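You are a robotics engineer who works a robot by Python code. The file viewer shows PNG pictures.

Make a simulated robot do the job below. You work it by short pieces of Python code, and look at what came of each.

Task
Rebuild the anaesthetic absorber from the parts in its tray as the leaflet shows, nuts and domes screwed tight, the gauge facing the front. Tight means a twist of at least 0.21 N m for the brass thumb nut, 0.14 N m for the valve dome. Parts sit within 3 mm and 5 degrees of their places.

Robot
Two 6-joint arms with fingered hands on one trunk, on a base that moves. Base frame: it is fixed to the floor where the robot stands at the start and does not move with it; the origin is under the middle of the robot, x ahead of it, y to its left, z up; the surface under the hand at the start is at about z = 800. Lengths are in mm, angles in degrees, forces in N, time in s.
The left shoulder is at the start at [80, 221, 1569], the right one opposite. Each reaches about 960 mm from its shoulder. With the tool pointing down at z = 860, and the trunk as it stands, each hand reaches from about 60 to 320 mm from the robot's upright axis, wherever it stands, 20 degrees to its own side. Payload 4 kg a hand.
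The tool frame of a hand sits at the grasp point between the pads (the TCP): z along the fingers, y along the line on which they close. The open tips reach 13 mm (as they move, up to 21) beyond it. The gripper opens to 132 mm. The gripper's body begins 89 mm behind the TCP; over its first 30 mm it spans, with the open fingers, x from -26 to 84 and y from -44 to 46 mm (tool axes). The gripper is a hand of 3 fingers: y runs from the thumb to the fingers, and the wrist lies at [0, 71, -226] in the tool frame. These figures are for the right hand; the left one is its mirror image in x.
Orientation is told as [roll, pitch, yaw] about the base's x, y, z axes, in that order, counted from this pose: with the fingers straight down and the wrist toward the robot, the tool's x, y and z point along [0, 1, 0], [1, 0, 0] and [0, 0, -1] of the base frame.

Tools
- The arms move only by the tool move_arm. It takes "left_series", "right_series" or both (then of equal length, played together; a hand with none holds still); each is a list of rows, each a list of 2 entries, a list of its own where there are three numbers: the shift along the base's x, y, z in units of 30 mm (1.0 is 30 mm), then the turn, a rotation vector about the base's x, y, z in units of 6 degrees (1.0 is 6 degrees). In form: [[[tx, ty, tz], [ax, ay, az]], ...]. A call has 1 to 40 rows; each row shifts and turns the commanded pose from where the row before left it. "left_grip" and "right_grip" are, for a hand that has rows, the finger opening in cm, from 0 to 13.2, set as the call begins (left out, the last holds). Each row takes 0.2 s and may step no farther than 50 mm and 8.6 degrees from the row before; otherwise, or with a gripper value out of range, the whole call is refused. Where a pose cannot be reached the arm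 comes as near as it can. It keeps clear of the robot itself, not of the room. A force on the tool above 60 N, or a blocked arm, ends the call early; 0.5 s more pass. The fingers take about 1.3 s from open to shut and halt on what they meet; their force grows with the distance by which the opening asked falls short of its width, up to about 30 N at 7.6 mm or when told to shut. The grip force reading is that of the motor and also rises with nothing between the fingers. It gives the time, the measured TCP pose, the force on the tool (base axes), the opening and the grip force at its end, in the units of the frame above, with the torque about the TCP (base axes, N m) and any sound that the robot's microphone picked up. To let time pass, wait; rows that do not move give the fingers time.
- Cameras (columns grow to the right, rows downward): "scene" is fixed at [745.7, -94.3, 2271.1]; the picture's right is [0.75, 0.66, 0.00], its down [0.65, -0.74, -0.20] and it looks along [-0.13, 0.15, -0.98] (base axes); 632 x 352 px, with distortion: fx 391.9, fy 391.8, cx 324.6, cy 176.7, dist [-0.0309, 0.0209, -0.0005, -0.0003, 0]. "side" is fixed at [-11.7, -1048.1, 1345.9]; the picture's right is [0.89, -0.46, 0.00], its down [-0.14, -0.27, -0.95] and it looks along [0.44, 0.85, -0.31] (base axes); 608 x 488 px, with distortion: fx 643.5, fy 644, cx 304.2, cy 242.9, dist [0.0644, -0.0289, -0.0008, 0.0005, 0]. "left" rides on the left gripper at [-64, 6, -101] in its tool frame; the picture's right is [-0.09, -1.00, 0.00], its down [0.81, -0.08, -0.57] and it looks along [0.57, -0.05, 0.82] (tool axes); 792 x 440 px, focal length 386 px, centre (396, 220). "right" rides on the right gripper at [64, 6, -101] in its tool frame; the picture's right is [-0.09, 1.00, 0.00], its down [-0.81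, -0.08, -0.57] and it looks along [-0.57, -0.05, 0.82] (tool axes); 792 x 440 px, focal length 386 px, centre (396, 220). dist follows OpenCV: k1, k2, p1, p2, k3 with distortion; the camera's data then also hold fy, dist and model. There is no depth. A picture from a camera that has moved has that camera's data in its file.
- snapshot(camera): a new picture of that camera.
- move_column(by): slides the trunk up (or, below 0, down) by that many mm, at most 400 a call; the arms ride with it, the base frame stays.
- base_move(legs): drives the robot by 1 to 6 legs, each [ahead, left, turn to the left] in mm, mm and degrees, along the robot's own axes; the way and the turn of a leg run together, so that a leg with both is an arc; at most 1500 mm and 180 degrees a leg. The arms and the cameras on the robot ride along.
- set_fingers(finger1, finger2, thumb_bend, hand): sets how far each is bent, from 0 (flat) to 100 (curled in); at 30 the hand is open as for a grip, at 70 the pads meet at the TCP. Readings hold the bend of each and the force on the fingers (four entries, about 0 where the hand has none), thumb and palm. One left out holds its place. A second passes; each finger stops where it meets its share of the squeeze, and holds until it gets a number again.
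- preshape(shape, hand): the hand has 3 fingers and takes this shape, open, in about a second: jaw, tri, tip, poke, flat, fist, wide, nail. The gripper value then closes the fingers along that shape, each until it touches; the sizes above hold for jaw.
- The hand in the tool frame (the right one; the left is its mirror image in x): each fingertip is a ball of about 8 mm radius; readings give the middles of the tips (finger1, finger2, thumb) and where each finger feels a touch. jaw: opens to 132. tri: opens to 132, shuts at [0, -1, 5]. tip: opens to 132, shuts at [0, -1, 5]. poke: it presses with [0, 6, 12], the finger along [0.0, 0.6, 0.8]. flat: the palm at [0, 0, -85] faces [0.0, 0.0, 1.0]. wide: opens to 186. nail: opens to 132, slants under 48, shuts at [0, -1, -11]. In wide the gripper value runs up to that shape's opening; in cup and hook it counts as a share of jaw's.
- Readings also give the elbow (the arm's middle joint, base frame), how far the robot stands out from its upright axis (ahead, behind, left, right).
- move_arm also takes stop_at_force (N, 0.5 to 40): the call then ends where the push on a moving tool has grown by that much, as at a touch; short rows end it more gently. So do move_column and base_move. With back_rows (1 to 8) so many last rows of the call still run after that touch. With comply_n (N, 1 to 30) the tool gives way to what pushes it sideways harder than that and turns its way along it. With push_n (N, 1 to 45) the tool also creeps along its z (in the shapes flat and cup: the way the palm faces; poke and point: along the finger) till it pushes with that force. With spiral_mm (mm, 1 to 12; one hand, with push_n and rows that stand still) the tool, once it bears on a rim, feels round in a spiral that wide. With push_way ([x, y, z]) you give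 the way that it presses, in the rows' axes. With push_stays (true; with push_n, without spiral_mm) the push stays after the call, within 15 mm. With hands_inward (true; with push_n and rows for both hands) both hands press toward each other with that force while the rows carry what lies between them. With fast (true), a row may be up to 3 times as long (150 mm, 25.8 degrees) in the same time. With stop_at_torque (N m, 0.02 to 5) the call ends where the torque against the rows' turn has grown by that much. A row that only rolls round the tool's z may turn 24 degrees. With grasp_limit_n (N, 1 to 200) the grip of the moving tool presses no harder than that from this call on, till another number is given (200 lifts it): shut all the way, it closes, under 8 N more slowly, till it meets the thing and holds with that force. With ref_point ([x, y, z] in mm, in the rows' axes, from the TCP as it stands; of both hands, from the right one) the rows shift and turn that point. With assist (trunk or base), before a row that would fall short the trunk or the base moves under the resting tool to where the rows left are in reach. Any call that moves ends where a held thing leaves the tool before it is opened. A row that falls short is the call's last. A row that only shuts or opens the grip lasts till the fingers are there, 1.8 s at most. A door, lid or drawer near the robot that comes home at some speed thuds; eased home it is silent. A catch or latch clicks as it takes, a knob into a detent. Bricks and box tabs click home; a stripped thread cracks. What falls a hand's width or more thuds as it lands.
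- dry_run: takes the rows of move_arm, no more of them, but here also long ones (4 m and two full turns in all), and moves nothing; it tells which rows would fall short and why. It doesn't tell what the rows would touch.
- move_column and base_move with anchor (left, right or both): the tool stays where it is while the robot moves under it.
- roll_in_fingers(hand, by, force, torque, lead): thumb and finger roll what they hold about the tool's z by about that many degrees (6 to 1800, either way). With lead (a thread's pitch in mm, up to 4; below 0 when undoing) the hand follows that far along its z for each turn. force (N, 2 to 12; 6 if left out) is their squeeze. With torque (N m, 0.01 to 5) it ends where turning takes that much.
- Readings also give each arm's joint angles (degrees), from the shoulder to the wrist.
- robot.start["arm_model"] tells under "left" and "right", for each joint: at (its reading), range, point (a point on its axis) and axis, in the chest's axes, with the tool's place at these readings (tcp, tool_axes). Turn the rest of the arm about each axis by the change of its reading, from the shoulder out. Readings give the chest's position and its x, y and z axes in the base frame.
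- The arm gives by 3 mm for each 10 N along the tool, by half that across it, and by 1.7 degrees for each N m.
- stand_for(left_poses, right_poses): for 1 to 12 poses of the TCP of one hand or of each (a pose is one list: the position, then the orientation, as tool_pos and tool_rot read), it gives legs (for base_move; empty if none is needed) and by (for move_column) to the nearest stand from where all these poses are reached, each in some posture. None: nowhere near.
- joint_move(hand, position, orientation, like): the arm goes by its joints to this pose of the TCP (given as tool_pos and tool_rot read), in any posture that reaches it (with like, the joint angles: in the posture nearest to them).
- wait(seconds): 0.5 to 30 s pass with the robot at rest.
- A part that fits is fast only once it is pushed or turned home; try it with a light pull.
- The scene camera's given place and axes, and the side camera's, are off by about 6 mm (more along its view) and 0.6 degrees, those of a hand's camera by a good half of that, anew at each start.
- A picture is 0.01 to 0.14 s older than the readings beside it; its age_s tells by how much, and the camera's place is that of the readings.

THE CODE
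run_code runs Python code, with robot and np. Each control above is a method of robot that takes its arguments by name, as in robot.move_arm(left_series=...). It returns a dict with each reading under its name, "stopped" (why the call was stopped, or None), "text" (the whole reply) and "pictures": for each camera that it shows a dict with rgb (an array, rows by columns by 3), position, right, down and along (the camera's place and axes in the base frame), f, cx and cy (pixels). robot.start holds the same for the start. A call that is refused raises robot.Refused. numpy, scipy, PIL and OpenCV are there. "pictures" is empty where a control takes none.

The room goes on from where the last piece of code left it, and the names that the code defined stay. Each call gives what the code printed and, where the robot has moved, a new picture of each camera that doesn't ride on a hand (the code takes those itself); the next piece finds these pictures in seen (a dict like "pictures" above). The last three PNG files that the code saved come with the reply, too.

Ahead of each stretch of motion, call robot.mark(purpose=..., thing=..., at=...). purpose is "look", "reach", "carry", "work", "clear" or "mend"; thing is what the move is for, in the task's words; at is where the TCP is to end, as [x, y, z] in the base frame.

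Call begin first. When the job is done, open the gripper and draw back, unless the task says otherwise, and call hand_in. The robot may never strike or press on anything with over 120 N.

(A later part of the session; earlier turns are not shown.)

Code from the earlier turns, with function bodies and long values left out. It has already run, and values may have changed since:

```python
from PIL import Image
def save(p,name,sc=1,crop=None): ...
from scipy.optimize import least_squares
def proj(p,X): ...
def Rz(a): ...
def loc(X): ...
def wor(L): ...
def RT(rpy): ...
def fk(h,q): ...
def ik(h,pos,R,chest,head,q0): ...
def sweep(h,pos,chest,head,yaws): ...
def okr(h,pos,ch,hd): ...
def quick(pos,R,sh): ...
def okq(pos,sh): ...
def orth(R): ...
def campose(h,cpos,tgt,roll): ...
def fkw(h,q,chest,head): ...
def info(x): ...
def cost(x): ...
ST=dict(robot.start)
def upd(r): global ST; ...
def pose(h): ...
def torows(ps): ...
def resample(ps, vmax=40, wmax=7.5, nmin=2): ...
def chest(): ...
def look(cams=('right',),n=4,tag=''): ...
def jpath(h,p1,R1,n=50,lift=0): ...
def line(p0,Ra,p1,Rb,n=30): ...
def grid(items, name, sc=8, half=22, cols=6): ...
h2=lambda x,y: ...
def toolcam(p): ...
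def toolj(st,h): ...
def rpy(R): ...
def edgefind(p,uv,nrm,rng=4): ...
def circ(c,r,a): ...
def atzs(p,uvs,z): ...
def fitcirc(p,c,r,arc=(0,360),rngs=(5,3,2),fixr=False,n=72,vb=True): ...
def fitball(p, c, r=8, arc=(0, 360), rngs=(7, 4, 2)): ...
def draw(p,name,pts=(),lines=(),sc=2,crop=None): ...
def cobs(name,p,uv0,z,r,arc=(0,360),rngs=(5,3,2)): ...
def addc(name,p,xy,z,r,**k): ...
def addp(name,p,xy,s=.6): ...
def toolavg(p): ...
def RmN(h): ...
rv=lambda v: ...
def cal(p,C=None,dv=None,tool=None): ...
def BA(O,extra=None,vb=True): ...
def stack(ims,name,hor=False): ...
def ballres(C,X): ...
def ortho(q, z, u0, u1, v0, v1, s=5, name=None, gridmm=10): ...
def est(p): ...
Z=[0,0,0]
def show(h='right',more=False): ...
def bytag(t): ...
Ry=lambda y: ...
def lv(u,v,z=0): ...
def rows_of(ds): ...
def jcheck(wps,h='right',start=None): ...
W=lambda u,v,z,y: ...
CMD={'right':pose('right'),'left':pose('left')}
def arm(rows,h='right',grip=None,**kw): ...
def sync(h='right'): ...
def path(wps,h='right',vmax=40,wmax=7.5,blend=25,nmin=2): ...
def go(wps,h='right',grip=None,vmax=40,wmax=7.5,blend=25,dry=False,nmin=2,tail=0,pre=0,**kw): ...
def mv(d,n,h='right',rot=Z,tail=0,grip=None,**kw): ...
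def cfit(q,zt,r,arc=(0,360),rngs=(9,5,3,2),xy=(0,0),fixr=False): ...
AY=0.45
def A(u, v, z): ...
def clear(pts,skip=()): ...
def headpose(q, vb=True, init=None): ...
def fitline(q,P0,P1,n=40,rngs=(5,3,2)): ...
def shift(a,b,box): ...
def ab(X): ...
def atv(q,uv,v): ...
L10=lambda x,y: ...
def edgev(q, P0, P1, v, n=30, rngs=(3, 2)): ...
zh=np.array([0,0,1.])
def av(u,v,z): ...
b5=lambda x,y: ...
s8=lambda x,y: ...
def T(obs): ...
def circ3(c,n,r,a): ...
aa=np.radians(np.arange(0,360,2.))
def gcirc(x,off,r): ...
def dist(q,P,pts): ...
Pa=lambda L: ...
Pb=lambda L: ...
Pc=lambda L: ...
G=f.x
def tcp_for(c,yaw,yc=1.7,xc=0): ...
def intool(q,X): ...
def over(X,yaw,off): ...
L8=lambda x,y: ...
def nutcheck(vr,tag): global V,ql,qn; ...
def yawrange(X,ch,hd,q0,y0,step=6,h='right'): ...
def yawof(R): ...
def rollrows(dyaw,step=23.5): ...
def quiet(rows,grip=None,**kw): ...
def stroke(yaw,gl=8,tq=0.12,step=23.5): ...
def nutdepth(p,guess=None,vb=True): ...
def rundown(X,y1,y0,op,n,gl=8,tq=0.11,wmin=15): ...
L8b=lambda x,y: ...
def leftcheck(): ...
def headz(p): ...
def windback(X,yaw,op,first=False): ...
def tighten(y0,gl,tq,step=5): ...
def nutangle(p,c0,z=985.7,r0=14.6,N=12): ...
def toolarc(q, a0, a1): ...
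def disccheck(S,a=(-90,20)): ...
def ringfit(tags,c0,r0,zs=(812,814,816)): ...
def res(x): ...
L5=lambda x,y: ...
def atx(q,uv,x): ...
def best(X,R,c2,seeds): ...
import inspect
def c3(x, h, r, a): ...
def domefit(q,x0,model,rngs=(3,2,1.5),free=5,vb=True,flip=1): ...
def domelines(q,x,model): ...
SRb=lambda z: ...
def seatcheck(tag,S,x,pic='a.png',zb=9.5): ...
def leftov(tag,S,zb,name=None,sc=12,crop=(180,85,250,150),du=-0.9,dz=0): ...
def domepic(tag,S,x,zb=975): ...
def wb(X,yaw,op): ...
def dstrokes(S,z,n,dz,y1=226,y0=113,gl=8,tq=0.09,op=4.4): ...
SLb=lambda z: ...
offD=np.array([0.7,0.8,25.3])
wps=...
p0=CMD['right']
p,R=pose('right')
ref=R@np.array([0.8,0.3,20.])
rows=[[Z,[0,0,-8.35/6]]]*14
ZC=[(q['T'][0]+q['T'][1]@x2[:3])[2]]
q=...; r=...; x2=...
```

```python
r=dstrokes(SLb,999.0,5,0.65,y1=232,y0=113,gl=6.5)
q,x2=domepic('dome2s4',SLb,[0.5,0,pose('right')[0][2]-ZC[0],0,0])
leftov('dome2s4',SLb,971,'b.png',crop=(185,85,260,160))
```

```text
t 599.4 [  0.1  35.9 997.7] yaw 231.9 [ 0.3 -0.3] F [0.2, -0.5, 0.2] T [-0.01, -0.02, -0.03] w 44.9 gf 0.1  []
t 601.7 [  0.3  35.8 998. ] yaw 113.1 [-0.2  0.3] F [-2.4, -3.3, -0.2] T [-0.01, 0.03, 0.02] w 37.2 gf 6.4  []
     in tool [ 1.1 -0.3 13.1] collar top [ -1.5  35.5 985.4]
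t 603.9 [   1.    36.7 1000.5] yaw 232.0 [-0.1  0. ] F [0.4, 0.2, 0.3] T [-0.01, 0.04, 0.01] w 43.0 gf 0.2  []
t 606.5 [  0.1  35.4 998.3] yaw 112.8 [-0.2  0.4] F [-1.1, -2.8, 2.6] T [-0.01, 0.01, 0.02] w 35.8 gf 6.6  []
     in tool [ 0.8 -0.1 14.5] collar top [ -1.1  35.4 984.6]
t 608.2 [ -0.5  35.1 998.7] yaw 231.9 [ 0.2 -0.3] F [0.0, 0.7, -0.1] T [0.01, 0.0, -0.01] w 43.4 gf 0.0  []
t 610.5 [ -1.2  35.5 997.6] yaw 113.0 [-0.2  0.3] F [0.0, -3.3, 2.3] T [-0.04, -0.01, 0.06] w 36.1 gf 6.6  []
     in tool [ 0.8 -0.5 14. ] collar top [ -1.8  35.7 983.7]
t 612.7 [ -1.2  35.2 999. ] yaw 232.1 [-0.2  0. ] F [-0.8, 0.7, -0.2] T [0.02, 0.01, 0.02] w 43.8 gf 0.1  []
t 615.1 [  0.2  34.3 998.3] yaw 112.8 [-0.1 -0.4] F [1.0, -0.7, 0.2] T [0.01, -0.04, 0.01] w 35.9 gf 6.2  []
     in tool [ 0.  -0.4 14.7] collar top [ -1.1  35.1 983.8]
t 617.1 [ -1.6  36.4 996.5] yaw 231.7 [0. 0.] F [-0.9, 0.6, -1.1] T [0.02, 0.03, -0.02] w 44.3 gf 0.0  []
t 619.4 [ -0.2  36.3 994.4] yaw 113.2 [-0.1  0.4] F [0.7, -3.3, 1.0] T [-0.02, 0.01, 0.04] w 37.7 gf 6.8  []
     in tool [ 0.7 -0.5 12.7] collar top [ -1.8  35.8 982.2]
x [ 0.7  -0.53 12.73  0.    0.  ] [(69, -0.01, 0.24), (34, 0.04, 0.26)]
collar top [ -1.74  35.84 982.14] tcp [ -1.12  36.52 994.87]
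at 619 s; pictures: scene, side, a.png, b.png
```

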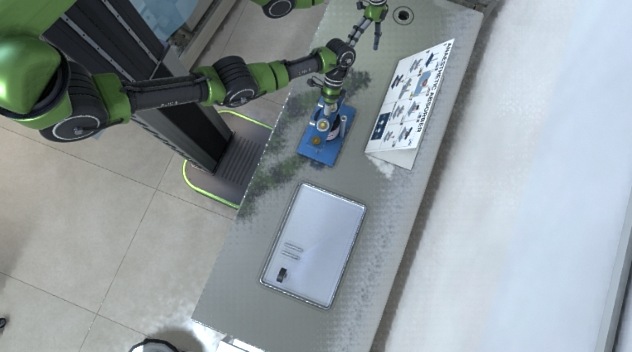

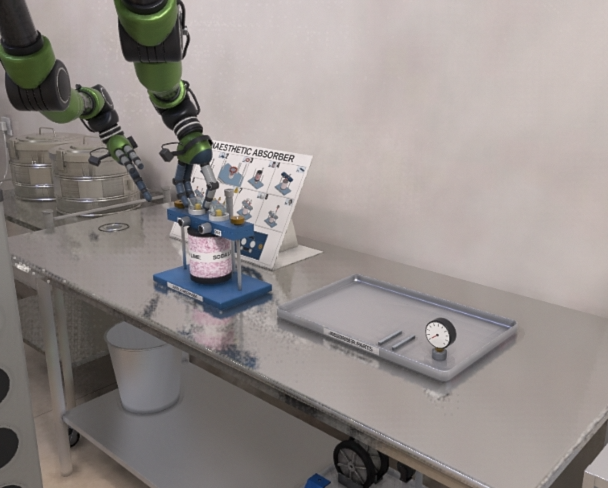

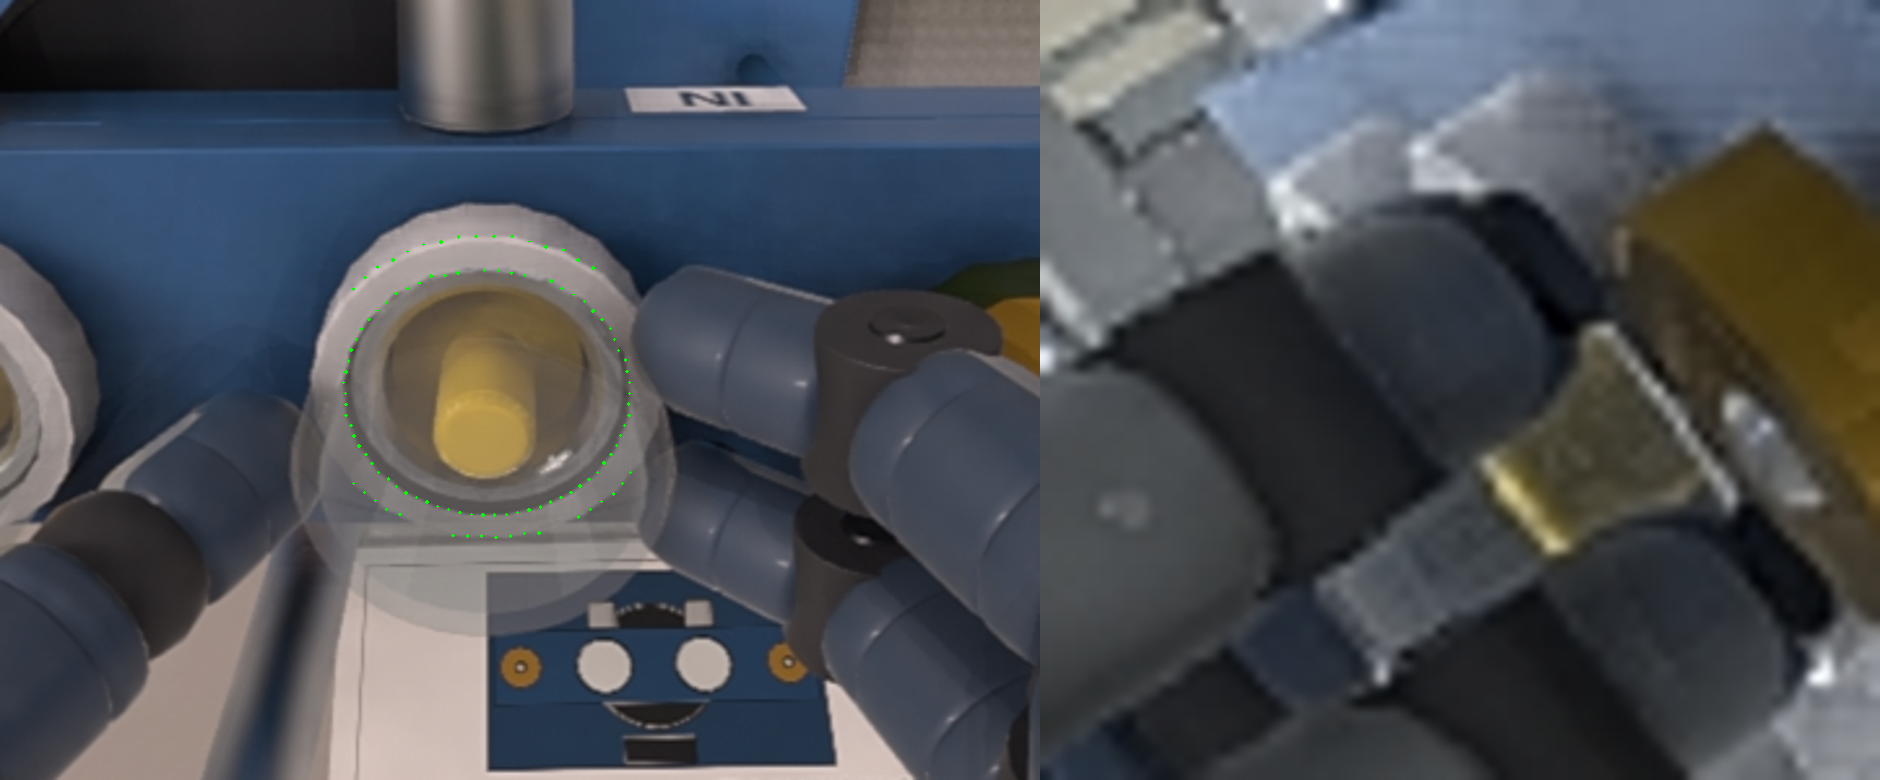

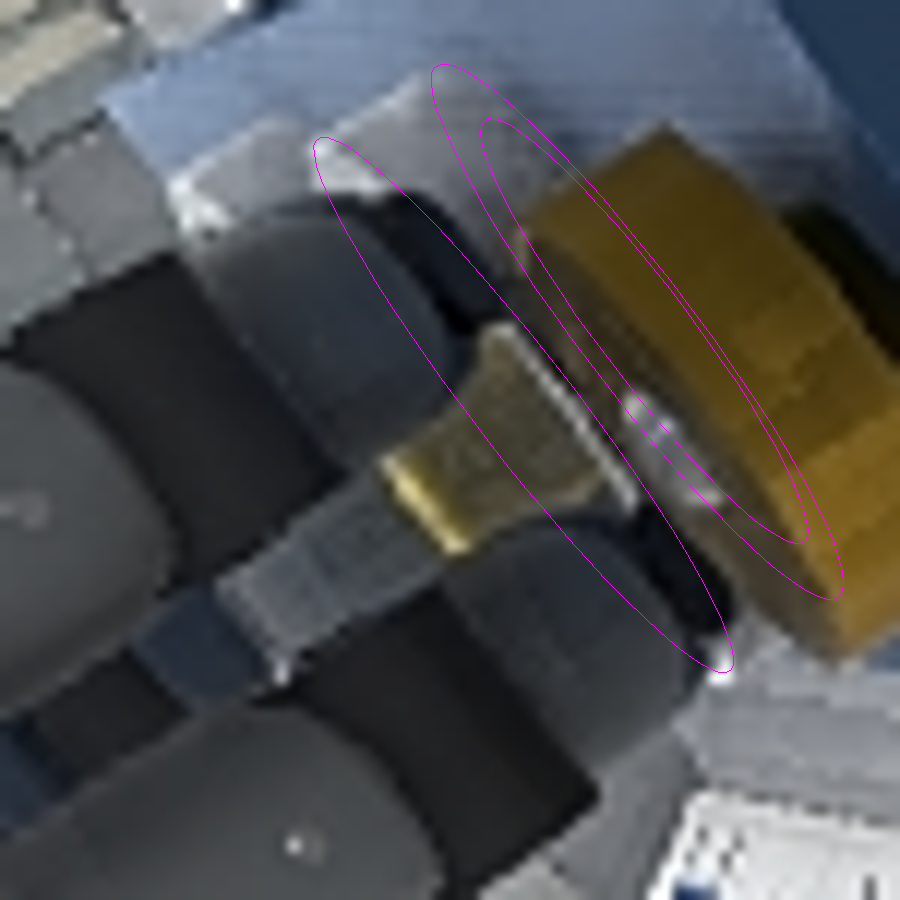

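```python
r=wb(SLb(995.5),232,4.4)
r=stroke(113,7,0.08,15)
if not r['stopped']:
    r=wb(SLb(995.2),200,4.4)
    r=stroke(113,8,0.10,6)
print([l for l in r['text'].split('\n') if not l.startswith(('left_','right_'))])
```

```text
t 621.7 [ -0.   36.1 997.5] yaw 232.0 [0. 0.] F [-0.4, -0.3, 0.5] T [0.0, 0.01, 0.06] w 45.3 gf 0.0  []
t 624.8 [  1.6  36.3 997.4] yaw 113.2 [-0.1 -0.1] F [1.2, -0.3, -0.5] T [0.02, -0.01, 0.01] w 35.5 gf 7.2  []
t 626.4 [ -3.2  35.6 994.6] yaw 200.1 [ 0.2 -0.1] F [0.0, -0.1, -0.3] T [0.02, -0.01, -0.03] w 43.4 gf 0.1  []
t 629.6 [ -1.8  36.1 994.4] yaw 149.1 [ 0.1 -0.2] F [1.5, 3.9, -0.2] T [0.01, -0.02, -0.05] w 35.5 gf 7.7 stopped in row 12 (right hand): the torque grew by the amount asked; the commanded pose is now the measured one []
['t: 629.6', "right joints allow a turn about the tool's z of: [40.0, -90.0]", 'trunk travel left (down, up): [-834.0, 6.0]', 'robot x, y, heading: [35.7, -23.2, 18.4]', 'stands out: [539.0, 290.0, 657.0, 318.0]', 'chest position: [36.2, -18.8, 1580.2]', 'chest axes: [[0.95, 0.3122, -0.0025], [-0.3122, 0.95, -0.0023], [0.0016, 0.0029, 1.0]]', 'stopped in row 12 (right hand): the torque grew by the amount asked; the commanded pose is now the measured one']
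at 630 s; pictures: scene, side
```

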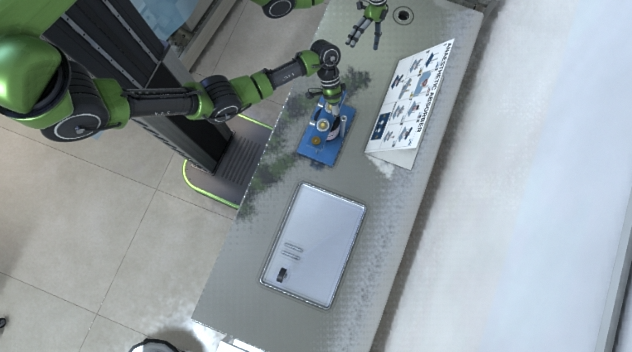

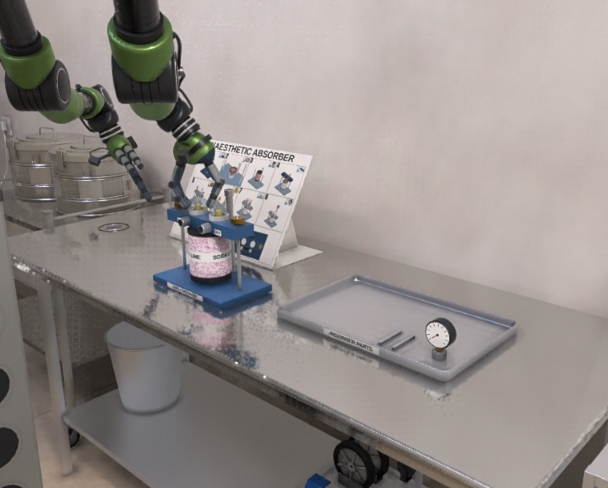

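```python
r=quiet(rollrows(-5,2.5)+[[Z,Z]]*2,None,grasp_limit_n=10)
print(ST['right_finger forces'],ST['right_touch'])
q,x2=domepic('dome2t',SLb,[0.5,0,pose('right')[0][2]-981.5,0,0])
```

```text
t 631.1 [ -2.3  36.  994.7] yaw 144.7 [ 0.3 -0.3] F [-2.6, -0.9, 0.2] T [0.06, 0.04, 0.18] w 35.5 gf 10.2  []
[7.0, 4.9, 0.1, 0.0, 9.3, 0.0] [[7.3, 19.8, 4.9], [-9.2, 17.7, 4.8], [0.9, -21.7, 3.8]]
x [-0.65 -0.79 14.47  0.    0.  ] [(41, 0.08, 0.39), (22, -0.04, 0.25)]
collar top [ -1.12  36.45 980.99] tcp [ -2.01  36.7  995.46]
at 631 s; pictures: scene, side, a.png
```

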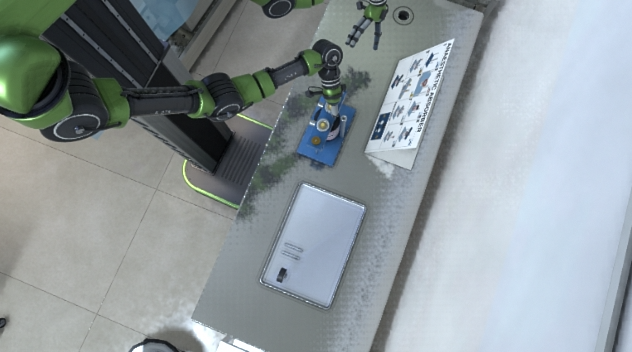

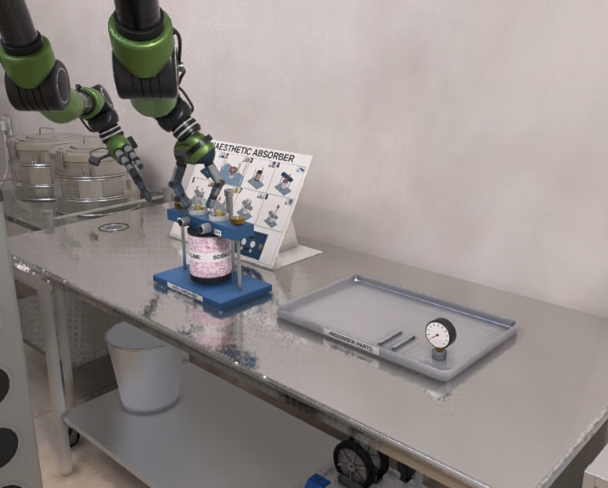

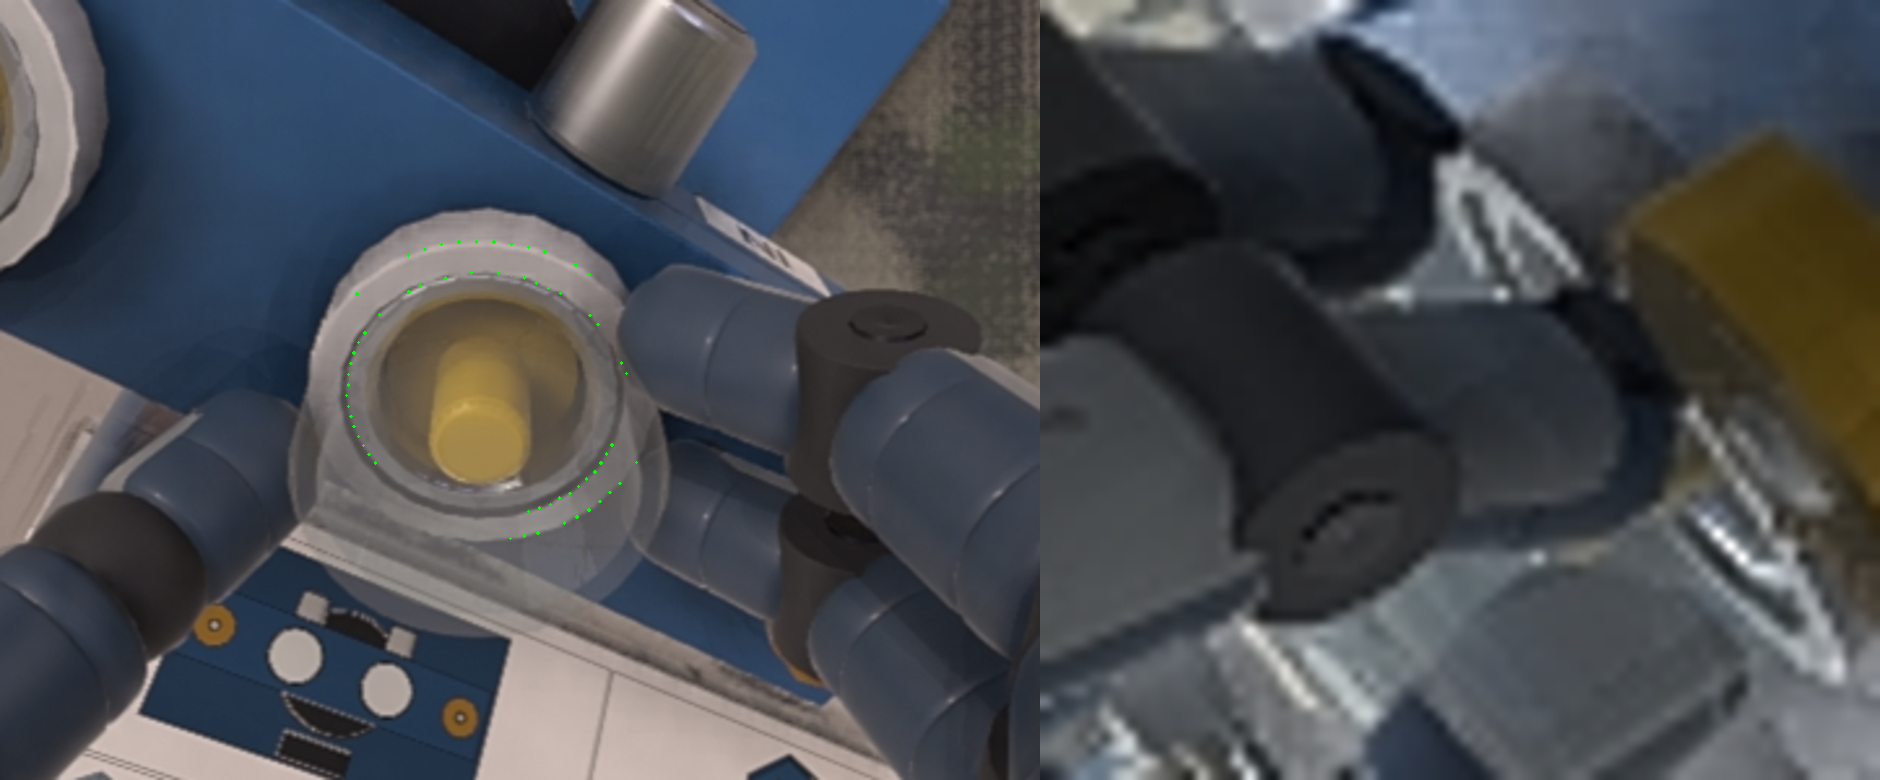

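```python
r=quiet(rollrows(-2,2.5)+[[Z,Z]]*2,None)
print(ST['right_finger forces'],ST['right_touch']);print([l for l in r['text'].split('\n') if not l.startswith(('left_','right_'))])
# gauge: refit from the close pictures
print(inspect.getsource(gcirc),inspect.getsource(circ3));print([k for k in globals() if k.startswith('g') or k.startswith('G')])
```

```text
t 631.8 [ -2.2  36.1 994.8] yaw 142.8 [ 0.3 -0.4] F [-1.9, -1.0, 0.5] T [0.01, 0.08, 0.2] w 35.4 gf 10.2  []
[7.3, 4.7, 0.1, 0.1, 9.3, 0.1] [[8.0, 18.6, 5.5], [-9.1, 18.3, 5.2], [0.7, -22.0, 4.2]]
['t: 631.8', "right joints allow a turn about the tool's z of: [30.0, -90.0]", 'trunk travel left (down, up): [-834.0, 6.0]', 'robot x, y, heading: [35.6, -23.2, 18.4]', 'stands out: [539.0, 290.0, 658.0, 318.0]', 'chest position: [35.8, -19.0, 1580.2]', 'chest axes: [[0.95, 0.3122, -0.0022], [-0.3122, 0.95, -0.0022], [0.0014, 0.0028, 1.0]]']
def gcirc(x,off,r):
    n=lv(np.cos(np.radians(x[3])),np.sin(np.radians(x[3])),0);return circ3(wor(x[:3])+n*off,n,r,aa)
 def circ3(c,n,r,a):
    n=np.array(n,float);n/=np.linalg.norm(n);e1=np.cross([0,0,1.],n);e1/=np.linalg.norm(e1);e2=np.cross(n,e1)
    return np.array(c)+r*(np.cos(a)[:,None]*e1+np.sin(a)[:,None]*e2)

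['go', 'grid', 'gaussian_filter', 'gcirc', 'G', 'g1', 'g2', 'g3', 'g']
at 632 s; pictures: scene, side
```

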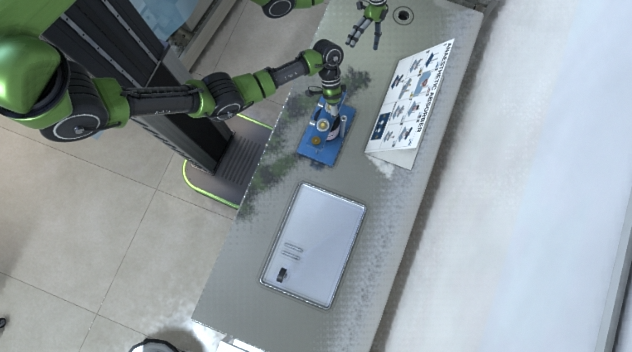

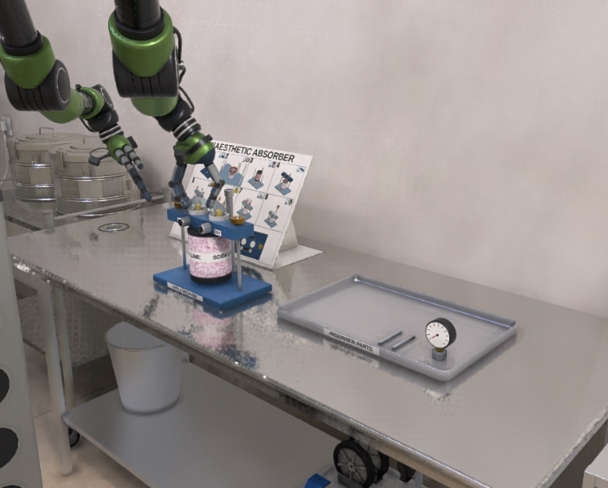

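```python
print(G, aa.shape)
def gfit(qs,x0,rngs=(4,2,1.5),vb=True,r0=24.5):
    # x: u,v,z of the dial centre, facing angle, dial radius
    x=np.array(list(x0)+[r0],float);A_=np.radians(np.arange(0,360,4.))
    def pts(x,a_):
        n=lv(np.cos(np.radians(x[3])),np.sin(np.radians(x[3])),0);return circ3(wor(x[:3]),n,x[4],a_)
    for rg in rngs:
        E=[]
        for q in qs:
            uv=proj(q,pts(x,A_));tg=proj(q,pts(x,A_+.01))-uv;nr=np.c_[tg[:,1],-tg[:,0]];nr/=np.linalg.norm(nr,axis=1)[:,None]
            ins=(uv[:,0]>8)&(uv[:,0]<784)&(uv[:,1]>8)&(uv[:,1]<432)
            e,ok=edgefind(q,uv[ins],nr[ins],rg);E.append((q,A_[ins][ok],e[ok],nr[ins][ok]))
        res=lambda y:np.concatenate([((proj(q,pts(y,a_))-e)*nr).sum(1) for q,a_,e,nr in E])
        s=least_squares(res,x,loss='cauchy',f_scale=.3);x=s.x
    if vb: print(x.round(2),len(s.fun),'mad %.2f'%np.median(abs(s.fun)))
    return x,[z[2] for z in E]
qs=[cal(bytag(t_)['right']) for t_ in('dome2near','dome2near2','dome2down')]
xg,E=gfit(qs,[54.7,-566.4,851.4,181])
for q_ in qs: gfit([q_],xg[:4],r0=xg[4])
n=lv(np.cos(np.radians(xg[3])),np.sin(np.radians(xg[3])),0);aa=np.radians(np.arange(0,361,5.))
ims=[draw(q_,None,pts=[e],lines=[proj(q_,gcirc(xg,-20,26)),proj(q_,gcirc(xg,-1,26))],sc=4,crop=(330,170+dy,520,360+dy)) for q_,e,dy in zip(qs[:2],E,(0,60))]
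I=Image.new('RGB',(1520,760));I.paste(ims[0],(0,0));I.paste(ims[1],(760,0));I.save('a.png')
qp=cal(bytag('ctx')['right']);ortho(qp,1018.7,44,80,-16,20,s=20,name='b.png',gridmm=5)
save(seen['side'],'c.png',8,crop=(400,300,480,380))
```

```text
[  54.74 -566.38  851.42    1.04   23.72   25.93   19.2 ] (180,)
[  53.7  -566.01  852.95  180.77   23.97] 167 mad 0.28
[ 721.96 -514.96  -34.79  181.75  181.41] 77 mad 0.22
[ 855.86 -487.81   74.98  180.25  227.73] 64 mad 0.24
[-22833.13  -2599.27  18772.3     180.8   -5849.13] 57 mad 0.25
at 632 s; pictures: a.png, b.png, c.png
```

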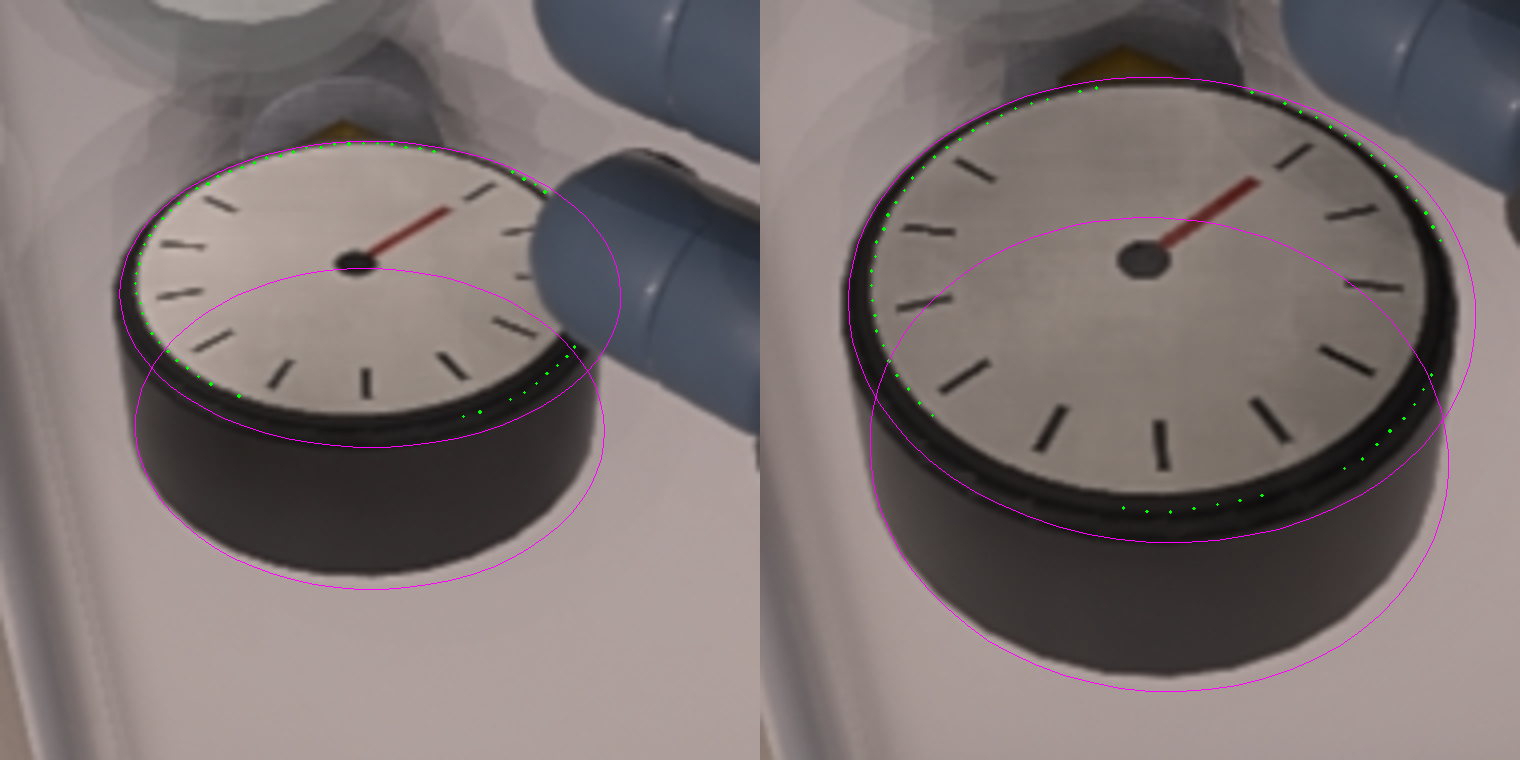

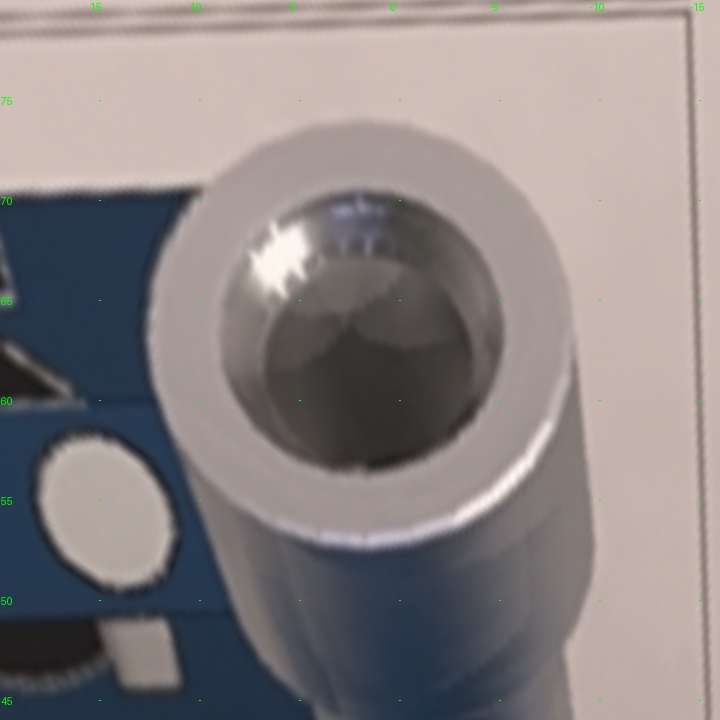

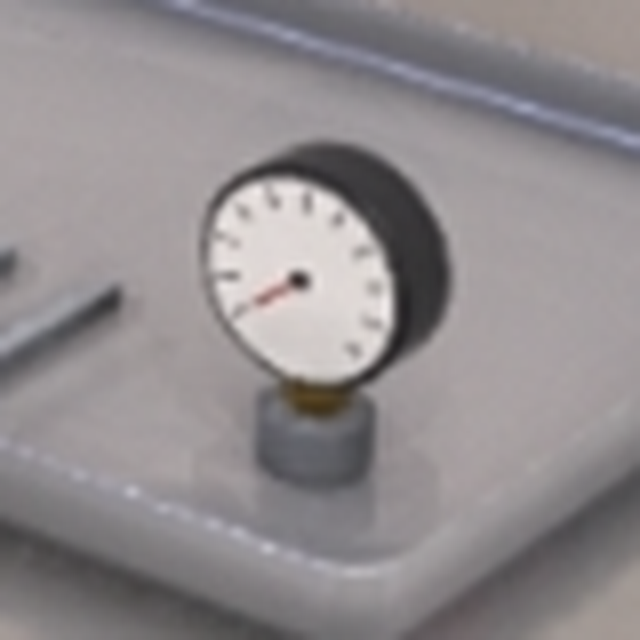

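```python
from scipy.ndimage import map_coordinates
def dialedges(q,c,n,r,rg=7):
    A_=np.radians(np.arange(0,360,3.));P=circ3(c,n,r,A_);uv=proj(q,P);tg=proj(q,circ3(c,n,r,A_+.01))-uv
    nr=np.c_[tg[:,1],-tg[:,0]];nr/=np.linalg.norm(nr,axis=1)[:,None];c0=proj(q,c)[0];nr*=np.sign(((uv-c0)*nr).sum(1))[:,None]
    g_=q['rgb'].astype(float).mean(2);s=np.arange(-rg,rg+.01,.25);E=[];K=[]
    for i in range(len(A_)):
        xy=uv[i]+s[:,None]*nr[i]
        if xy.min()<1 or xy[:,0].max()>790 or xy[:,1].max()>438: continue
        f=map_coordinates(g_,[xy[:,1],xy[:,0]],order=1);d=np.gradient(f);k=d.argmin()
        if 6<k<len(s)-7 and f[k-6]>75 and f[k+6]<0.5*f[k-6]:
            w=np.clip(-d[k-4:k+5],0,None);E.append(uv[i]+nr[i]*(w*s[k-4:k+5]).sum()/w.sum());K.append(i)
    return A_[K],np.array(E),nr[K]
def nrm(x): return lv(np.cos(np.radians(x[3]))*np.cos(np.radians(x[4])),np.sin(np.radians(x[3]))*np.cos(np.radians(x[4])),np.sin(np.radians(x[4])))
def dialfit(qs,x0,free=(0,1,2,3),rgs=(8,4,3),vb=True):
    x=np.array(x0,float);free=list(free)   # u,v,z,facing,elevation,radius
    for rg in rgs:
        E=[(q,)+dialedges(q,wor(x[:3]),nrm(x),x[5],rg) for q in qs]
        def res(y):
            z=x.copy();z[free]=y;return np.concatenate([((proj(q,circ3(wor(z[:3]),nrm(z),z[5],a_))-e)*nr).sum(1) for q,a_,e,nr in E])
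        s=least_squares(res,x[free],loss='cauchy',f_scale=.3);x[free]=s.x
    if vb: print(x.round(2),len(s.fun),'mad %.2f'%np.median(abs(s.fun)))
    return x,[z[2] for z in E]
xg,E=dialfit(qs,[54.7,-566.4,851.4,181,0,23.7],free=(0,1,2,3,5))
for q_ in qs: dialfit([q_],xg);dialfit([q_],xg,free=(0,1,2,3,4))
ims=[draw(q_,None,pts=[e],lines=[proj(q_,gcirc(xg,-20,26)),proj(q_,gcirc(xg,-1,26))],sc=4,crop=(330,170+dy,520,360+dy)) for q_,e,dy in zip(qs[:2],E,(0,60))]
I=Image.new('RGB',(1520,760));I.paste(ims[0],(0,0));I.paste(ims[1],(760,0));I.save('a.png')
ch,hd=chest();ug=lv(np.cos(np.radians(1)),np.sin(np.radians(1)),0)
seeds=[[17,10,0,68,-41,-67,-99],[-48,29,0,65,-36,-114,-65],[-40,15,0,85,-20,-90,-80]]
for tl in(0,10,15,20,25,30,40):
    Rg=rv(ug*tl)@Ry(109.5)
    print(tl,[best(X_,Rg,ch,seeds) for X_ in(wor([64.4,-566.3,856]),wor([64.4,-566.3,900]),wor([64,-250,1080]),A(62,0,1085),A(62,0,1054),A(62,-10,1110))])
```

```text
[  53.88 -566.92  852.01  182.75    0.     23.32] 269 mad 0.19
[  54.49 -567.12  851.33  181.82    0.     23.32] 92 mad 0.08
[  54.69 -567.13  851.08  181.8     0.14   23.32] 94 mad 0.08
[  54.91 -567.    851.38  181.77    0.     23.32] 120 mad 0.08
[  54.96 -567.    851.34  181.76    0.07   23.32] 119 mad 0.09
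[  54.63 -566.5   851.18  181.73    0.     23.32] 120 mad 0.09
[  54.77 -566.49  851.08  181.72    0.23   23.32] 120 mad 0.08
0 [[14, 21, 47, -44, -64, -87], [14, 17, 61, -41, -71, -94], None, None, [-45, 48, 35, -30, -110, -50], None]
10 [[19, 23, 46, -32, -62, -96], [19, 19, 60, -30, -70, -102], None, None, [-42, 40, 52, -24, -110, -54], None]
15 [[21, 24, 44, -27, -61, -101], [21, 20, 58, -25, -70, -106], [-17, 16, 94, -27, -115, -85], [-41, 37, 62, -21, -114, -57], [-41, 37, 57, -20, -109, -55], None]
20 [[23, 26, 40, -21, -60, -105], [23, 22, 56, -19, -70, -109], [-14, 16, 95, -21, -114, -85], [-39, 34, 66, -17, -113, -57], [-39, 34, 62, -16, -108, -55], None]
25 [[26, 29, 35, -16, -58, -109], [26, 24, 52, -14, -70, -113], [-12, 15, 95, -16, -113, -85], [-38, 32, 70, -13, -111, -57], [-38, 32, 65, -12, -106, -56], [-37, 32, 75, -13, -115, -59]]
30 [[28, 34, 25, -11, -55, -113], [28, 26, 47, -9, -69, -116], [-10, 14, 96, -11, -111, -86], [-36, 30, 73, -9, -109, -58], [-36, 29, 69, -8, -104, -57], [-35, 30, 78, -9, -113, -59]]
40 [None, [31, 34, 32, 0, -66, -122], [-5, 13, 95, 0, -109, -87], [-33, 26, 77, 0, -103, -59], [-33, 26, 73, 0, -98, -59], [-32, 26, 82, 0, -108, -60]]
at 632 s; pictures: a.png
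```

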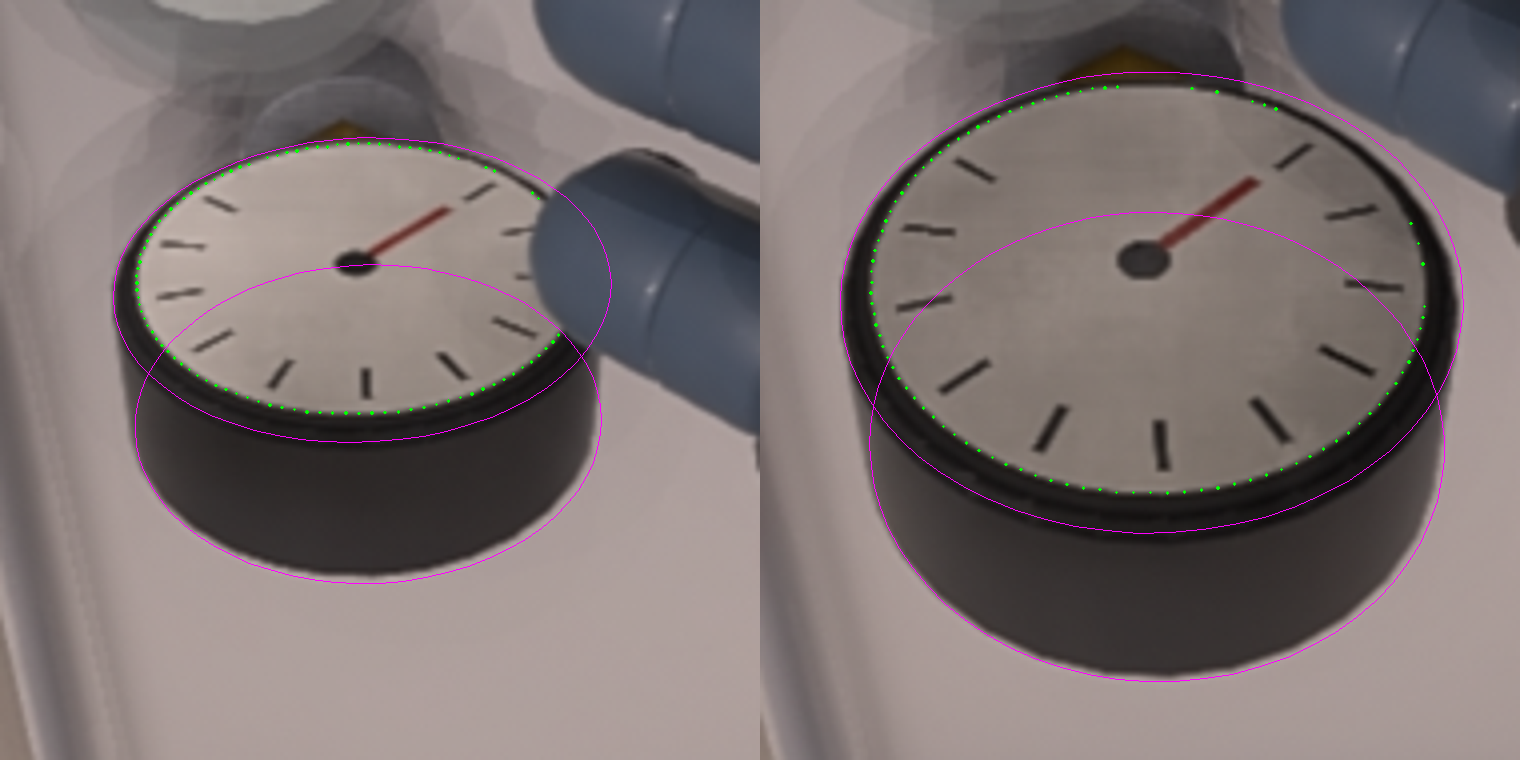

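```python
fa=1.8;ug=lv(np.cos(np.radians(fa)),np.sin(np.radians(fa)),0)
Cg=wor([54.7,-566.9,851.3])+9.9*ug
Rg=rv(ug*24)@Ry(18.5+90+fa)
Tg=Cg-3.5*Rg[:,2]
print(loc(Tg),rpy(Rg),Rg.round(2))
Rm=rv(ug*12)@Ry(128)
wps=[(SLb(1034),Ry(143)),(A(8,-110,1036),Rm),(Tg-110*Rg[:,2]+lv(-8,45,0),Rg),(Tg-48*Rg[:,2],Rg)]
jcheck(wps)
rows=path(wps,'right',45,8,25,2);print(len(rows),robot.dry_run(right_series=rows)['text'])
Rp=rv(zh*(AY-fa))@Rg;Cp=A(62,0,1051)
jcheck([(Tg+[0,0,30],Rg),(wor([64,-480,950]),Rg),(A(62,-110,1078)-3.5*Rp[:,2],Rp),(Cp+[0,0,24]-3.5*Rp[:,2],Rp),(Cp-3.5*Rp[:,2],Rp)],start=(Tg,Rg))
```

```text
[  64.64 -568.01  854.5 ] [  0.  -24.  110.3] [[-0.94 -0.32 -0.14]
 [-0.35  0.86  0.38]
 [ 0.    0.41 -0.91]]
[  -0.   38. 1034.] [  0.   0. 143.] q [ -54.   35.    0.   55.  -38. -102.  -76.] err 0.0 maxj6 102 elbow [-245. -178. 1297.] wrist [ -41.   96. 1260.]
[   9. -108. 1036.] [ -4. -11. 128.] q [ -37.   15.    0.   88.  -29. -107.  -79.] err 0.0 maxj6 107 elbow [-286. -295. 1229.] wrist [ -13.  -89. 1271.]
[  58. -568.  955.] [  0. -24. 110.] q [  26.   20.    0.   68.  -14.  -81. -116.] err 0.0 maxj6 104 elbow [-247. -447. 1241.] wrist [  59. -595. 1190.]
[  65. -588.  898.] [  0. -24. 110.] q [  27.   26.    0.   49.  -15.  -67. -114.] err 0.0 maxj6 79 elbow [-218. -467. 1260.] wrist [  66. -615. 1133.]
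18 every row is in reach
right fingertips at the last pose, as now bent (base frame): [[659.0, -243.0, 903.0], [682.0, -234.0, 903.0], [687.0, -283.0, 883.0]]
[  65. -568.  884.] [  0. -24. 110.] q [  25.   25.    0.   47.  -16.  -66. -112.] err 0.0 maxj6 66 elbow [-219. -459. 1258.] wrist [  66. -595. 1119.]
[  64. -480.  950.] [  0. -24. 110.] q [  16.   15.    0.   74.  -15.  -84. -107.] err 0.0 maxj6 84 elbow [-263. -413. 1229.] wrist [  65. -507. 1185.]
[  63. -109. 1081.] [  0. -24. 109.] q [ -28.   22.    0.   85.  -15. -114.  -68.] err 0.0 maxj6 114 elbow [-235. -293. 1249.] wrist [  63. -136. 1316.]
[  62.    1. 1078.] [  0. -24. 109.] q [ -38.   32.    0.   69.  -13. -110.  -57.] err 0.0 maxj6 114 elbow [-209. -235. 1284.] wrist [  63.  -26. 1313.]
[  62.    1. 1054.] [  0. -24. 109.] q [ -38.   32.    0.   65.  -13. -107.  -56.] err 0.0 maxj6 110 elbow [-210. -235. 1283.] wrist [  63.  -26. 1289.]
at 632 s; pictures: scene, side
```

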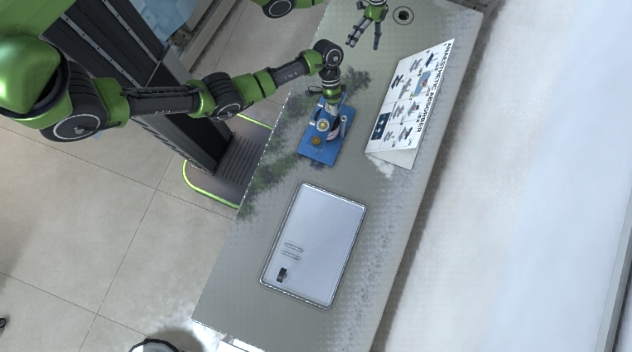

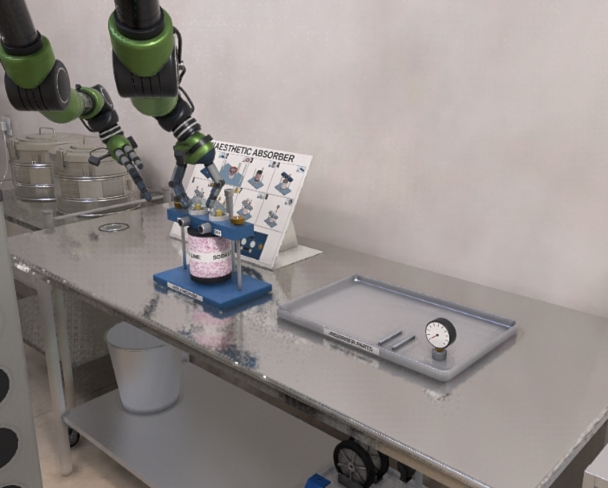

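```python
Rg=rv(ug*26)@Ry(18.5+90+fa);Tg=Cg-3.5*Rg[:,2]
wps=[(SLb(1034),Ry(143)),(A(8,-110,1036),Rm),(Tg-110*Rg[:,2]+lv(-8,45,0),Rg),(Tg-44*Rg[:,2],Rg)]
robot.mark(purpose='clear',thing='second valve dome',at=wps[0][0].tolist())
r=go(wps[:1],grip=4.5,pre=1,vmax=20)
robot.mark(purpose='reach',thing='gauge',at=Tg.tolist())
if not r['stopped']: r=go(wps[1:],grip=6.5,vmax=45,wmax=8,blend=25,tail=1)
o=look(('right','left'),4,'gaugenear');q=cal(o['right'])
xg2,E=dialfit([q],[54.7,-566.9,851.3,181.8,0,23.32])
Cg2=wor(xg2[:3])-9.9*nrm(xg2);print('in tool',intool(q,Cg2),q['T'][1].T@nrm(xg2))
draw(q,'a.png',pts=E,lines=[proj(q,gcirc(xg2,-20,26)),proj(q,gcirc(xg2,-1,26))],sc=2);draw(cal(o['left']),'b.png',sc=8,crop=(150,60,290,170))
```

```text
t 633.9 right pos [ 416.9  312.5 1034.1] loc [  -0.37   38.61 1034.1 ] rot [-0.2, -0.1, 142.8] F [-0.5, -0.8, 0.1] T [-0.03, -0.01, -0.02] w 42.9 gf 0.1
   q [-53.9, 34.9, 0.0, 55.8, -38.4, -102.5, -75.2] chz 1580.2 tips [[12.5, 30.3, 4.4], [-11.5, 29.9, 5.6], [-0.5, -31.8, 5.2]] ff [0.1, 0.0, 0.0, 0.0, 0.0, 0.0] bend [57.0, 56.0, 57.0]
   | right joints allow a turn about the tool's z of: [250.0, -90.0]
t 638.4 right pos [ 679.3 -258.8  893.7] loc [  67.2  -586.43  893.7 ] rot [-0.1, -25.9, 110.2] F [0.0, 0.5, 0.2] T [0.02, 0.01, 0.01] w 64.6 gf 0.0
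   q [27.6, 26.0, 0.0, 47.9, -13.2, -67.1, -115.2] chz 1581.0 tips [[11.9, 39.4, 5.3], [-12.0, 40.6, 5.1], [0.3, -40.6, 5.6]] ff [0.0, 0.0, 0.0, 0.0, 0.0, 0.0] bend [51.0, 50.0, 51.0]
   | right joints allow a turn about the tool's z of: [30.0, -40.0]
[  54.72 -565.73  850.45  181.73    0.     23.32] 80 mad 0.08
in tool [ 1.33 -0.93 48.58] [ 1.  0. -0.]
at 638 s; pictures: scene, side, a.png, b.png
```

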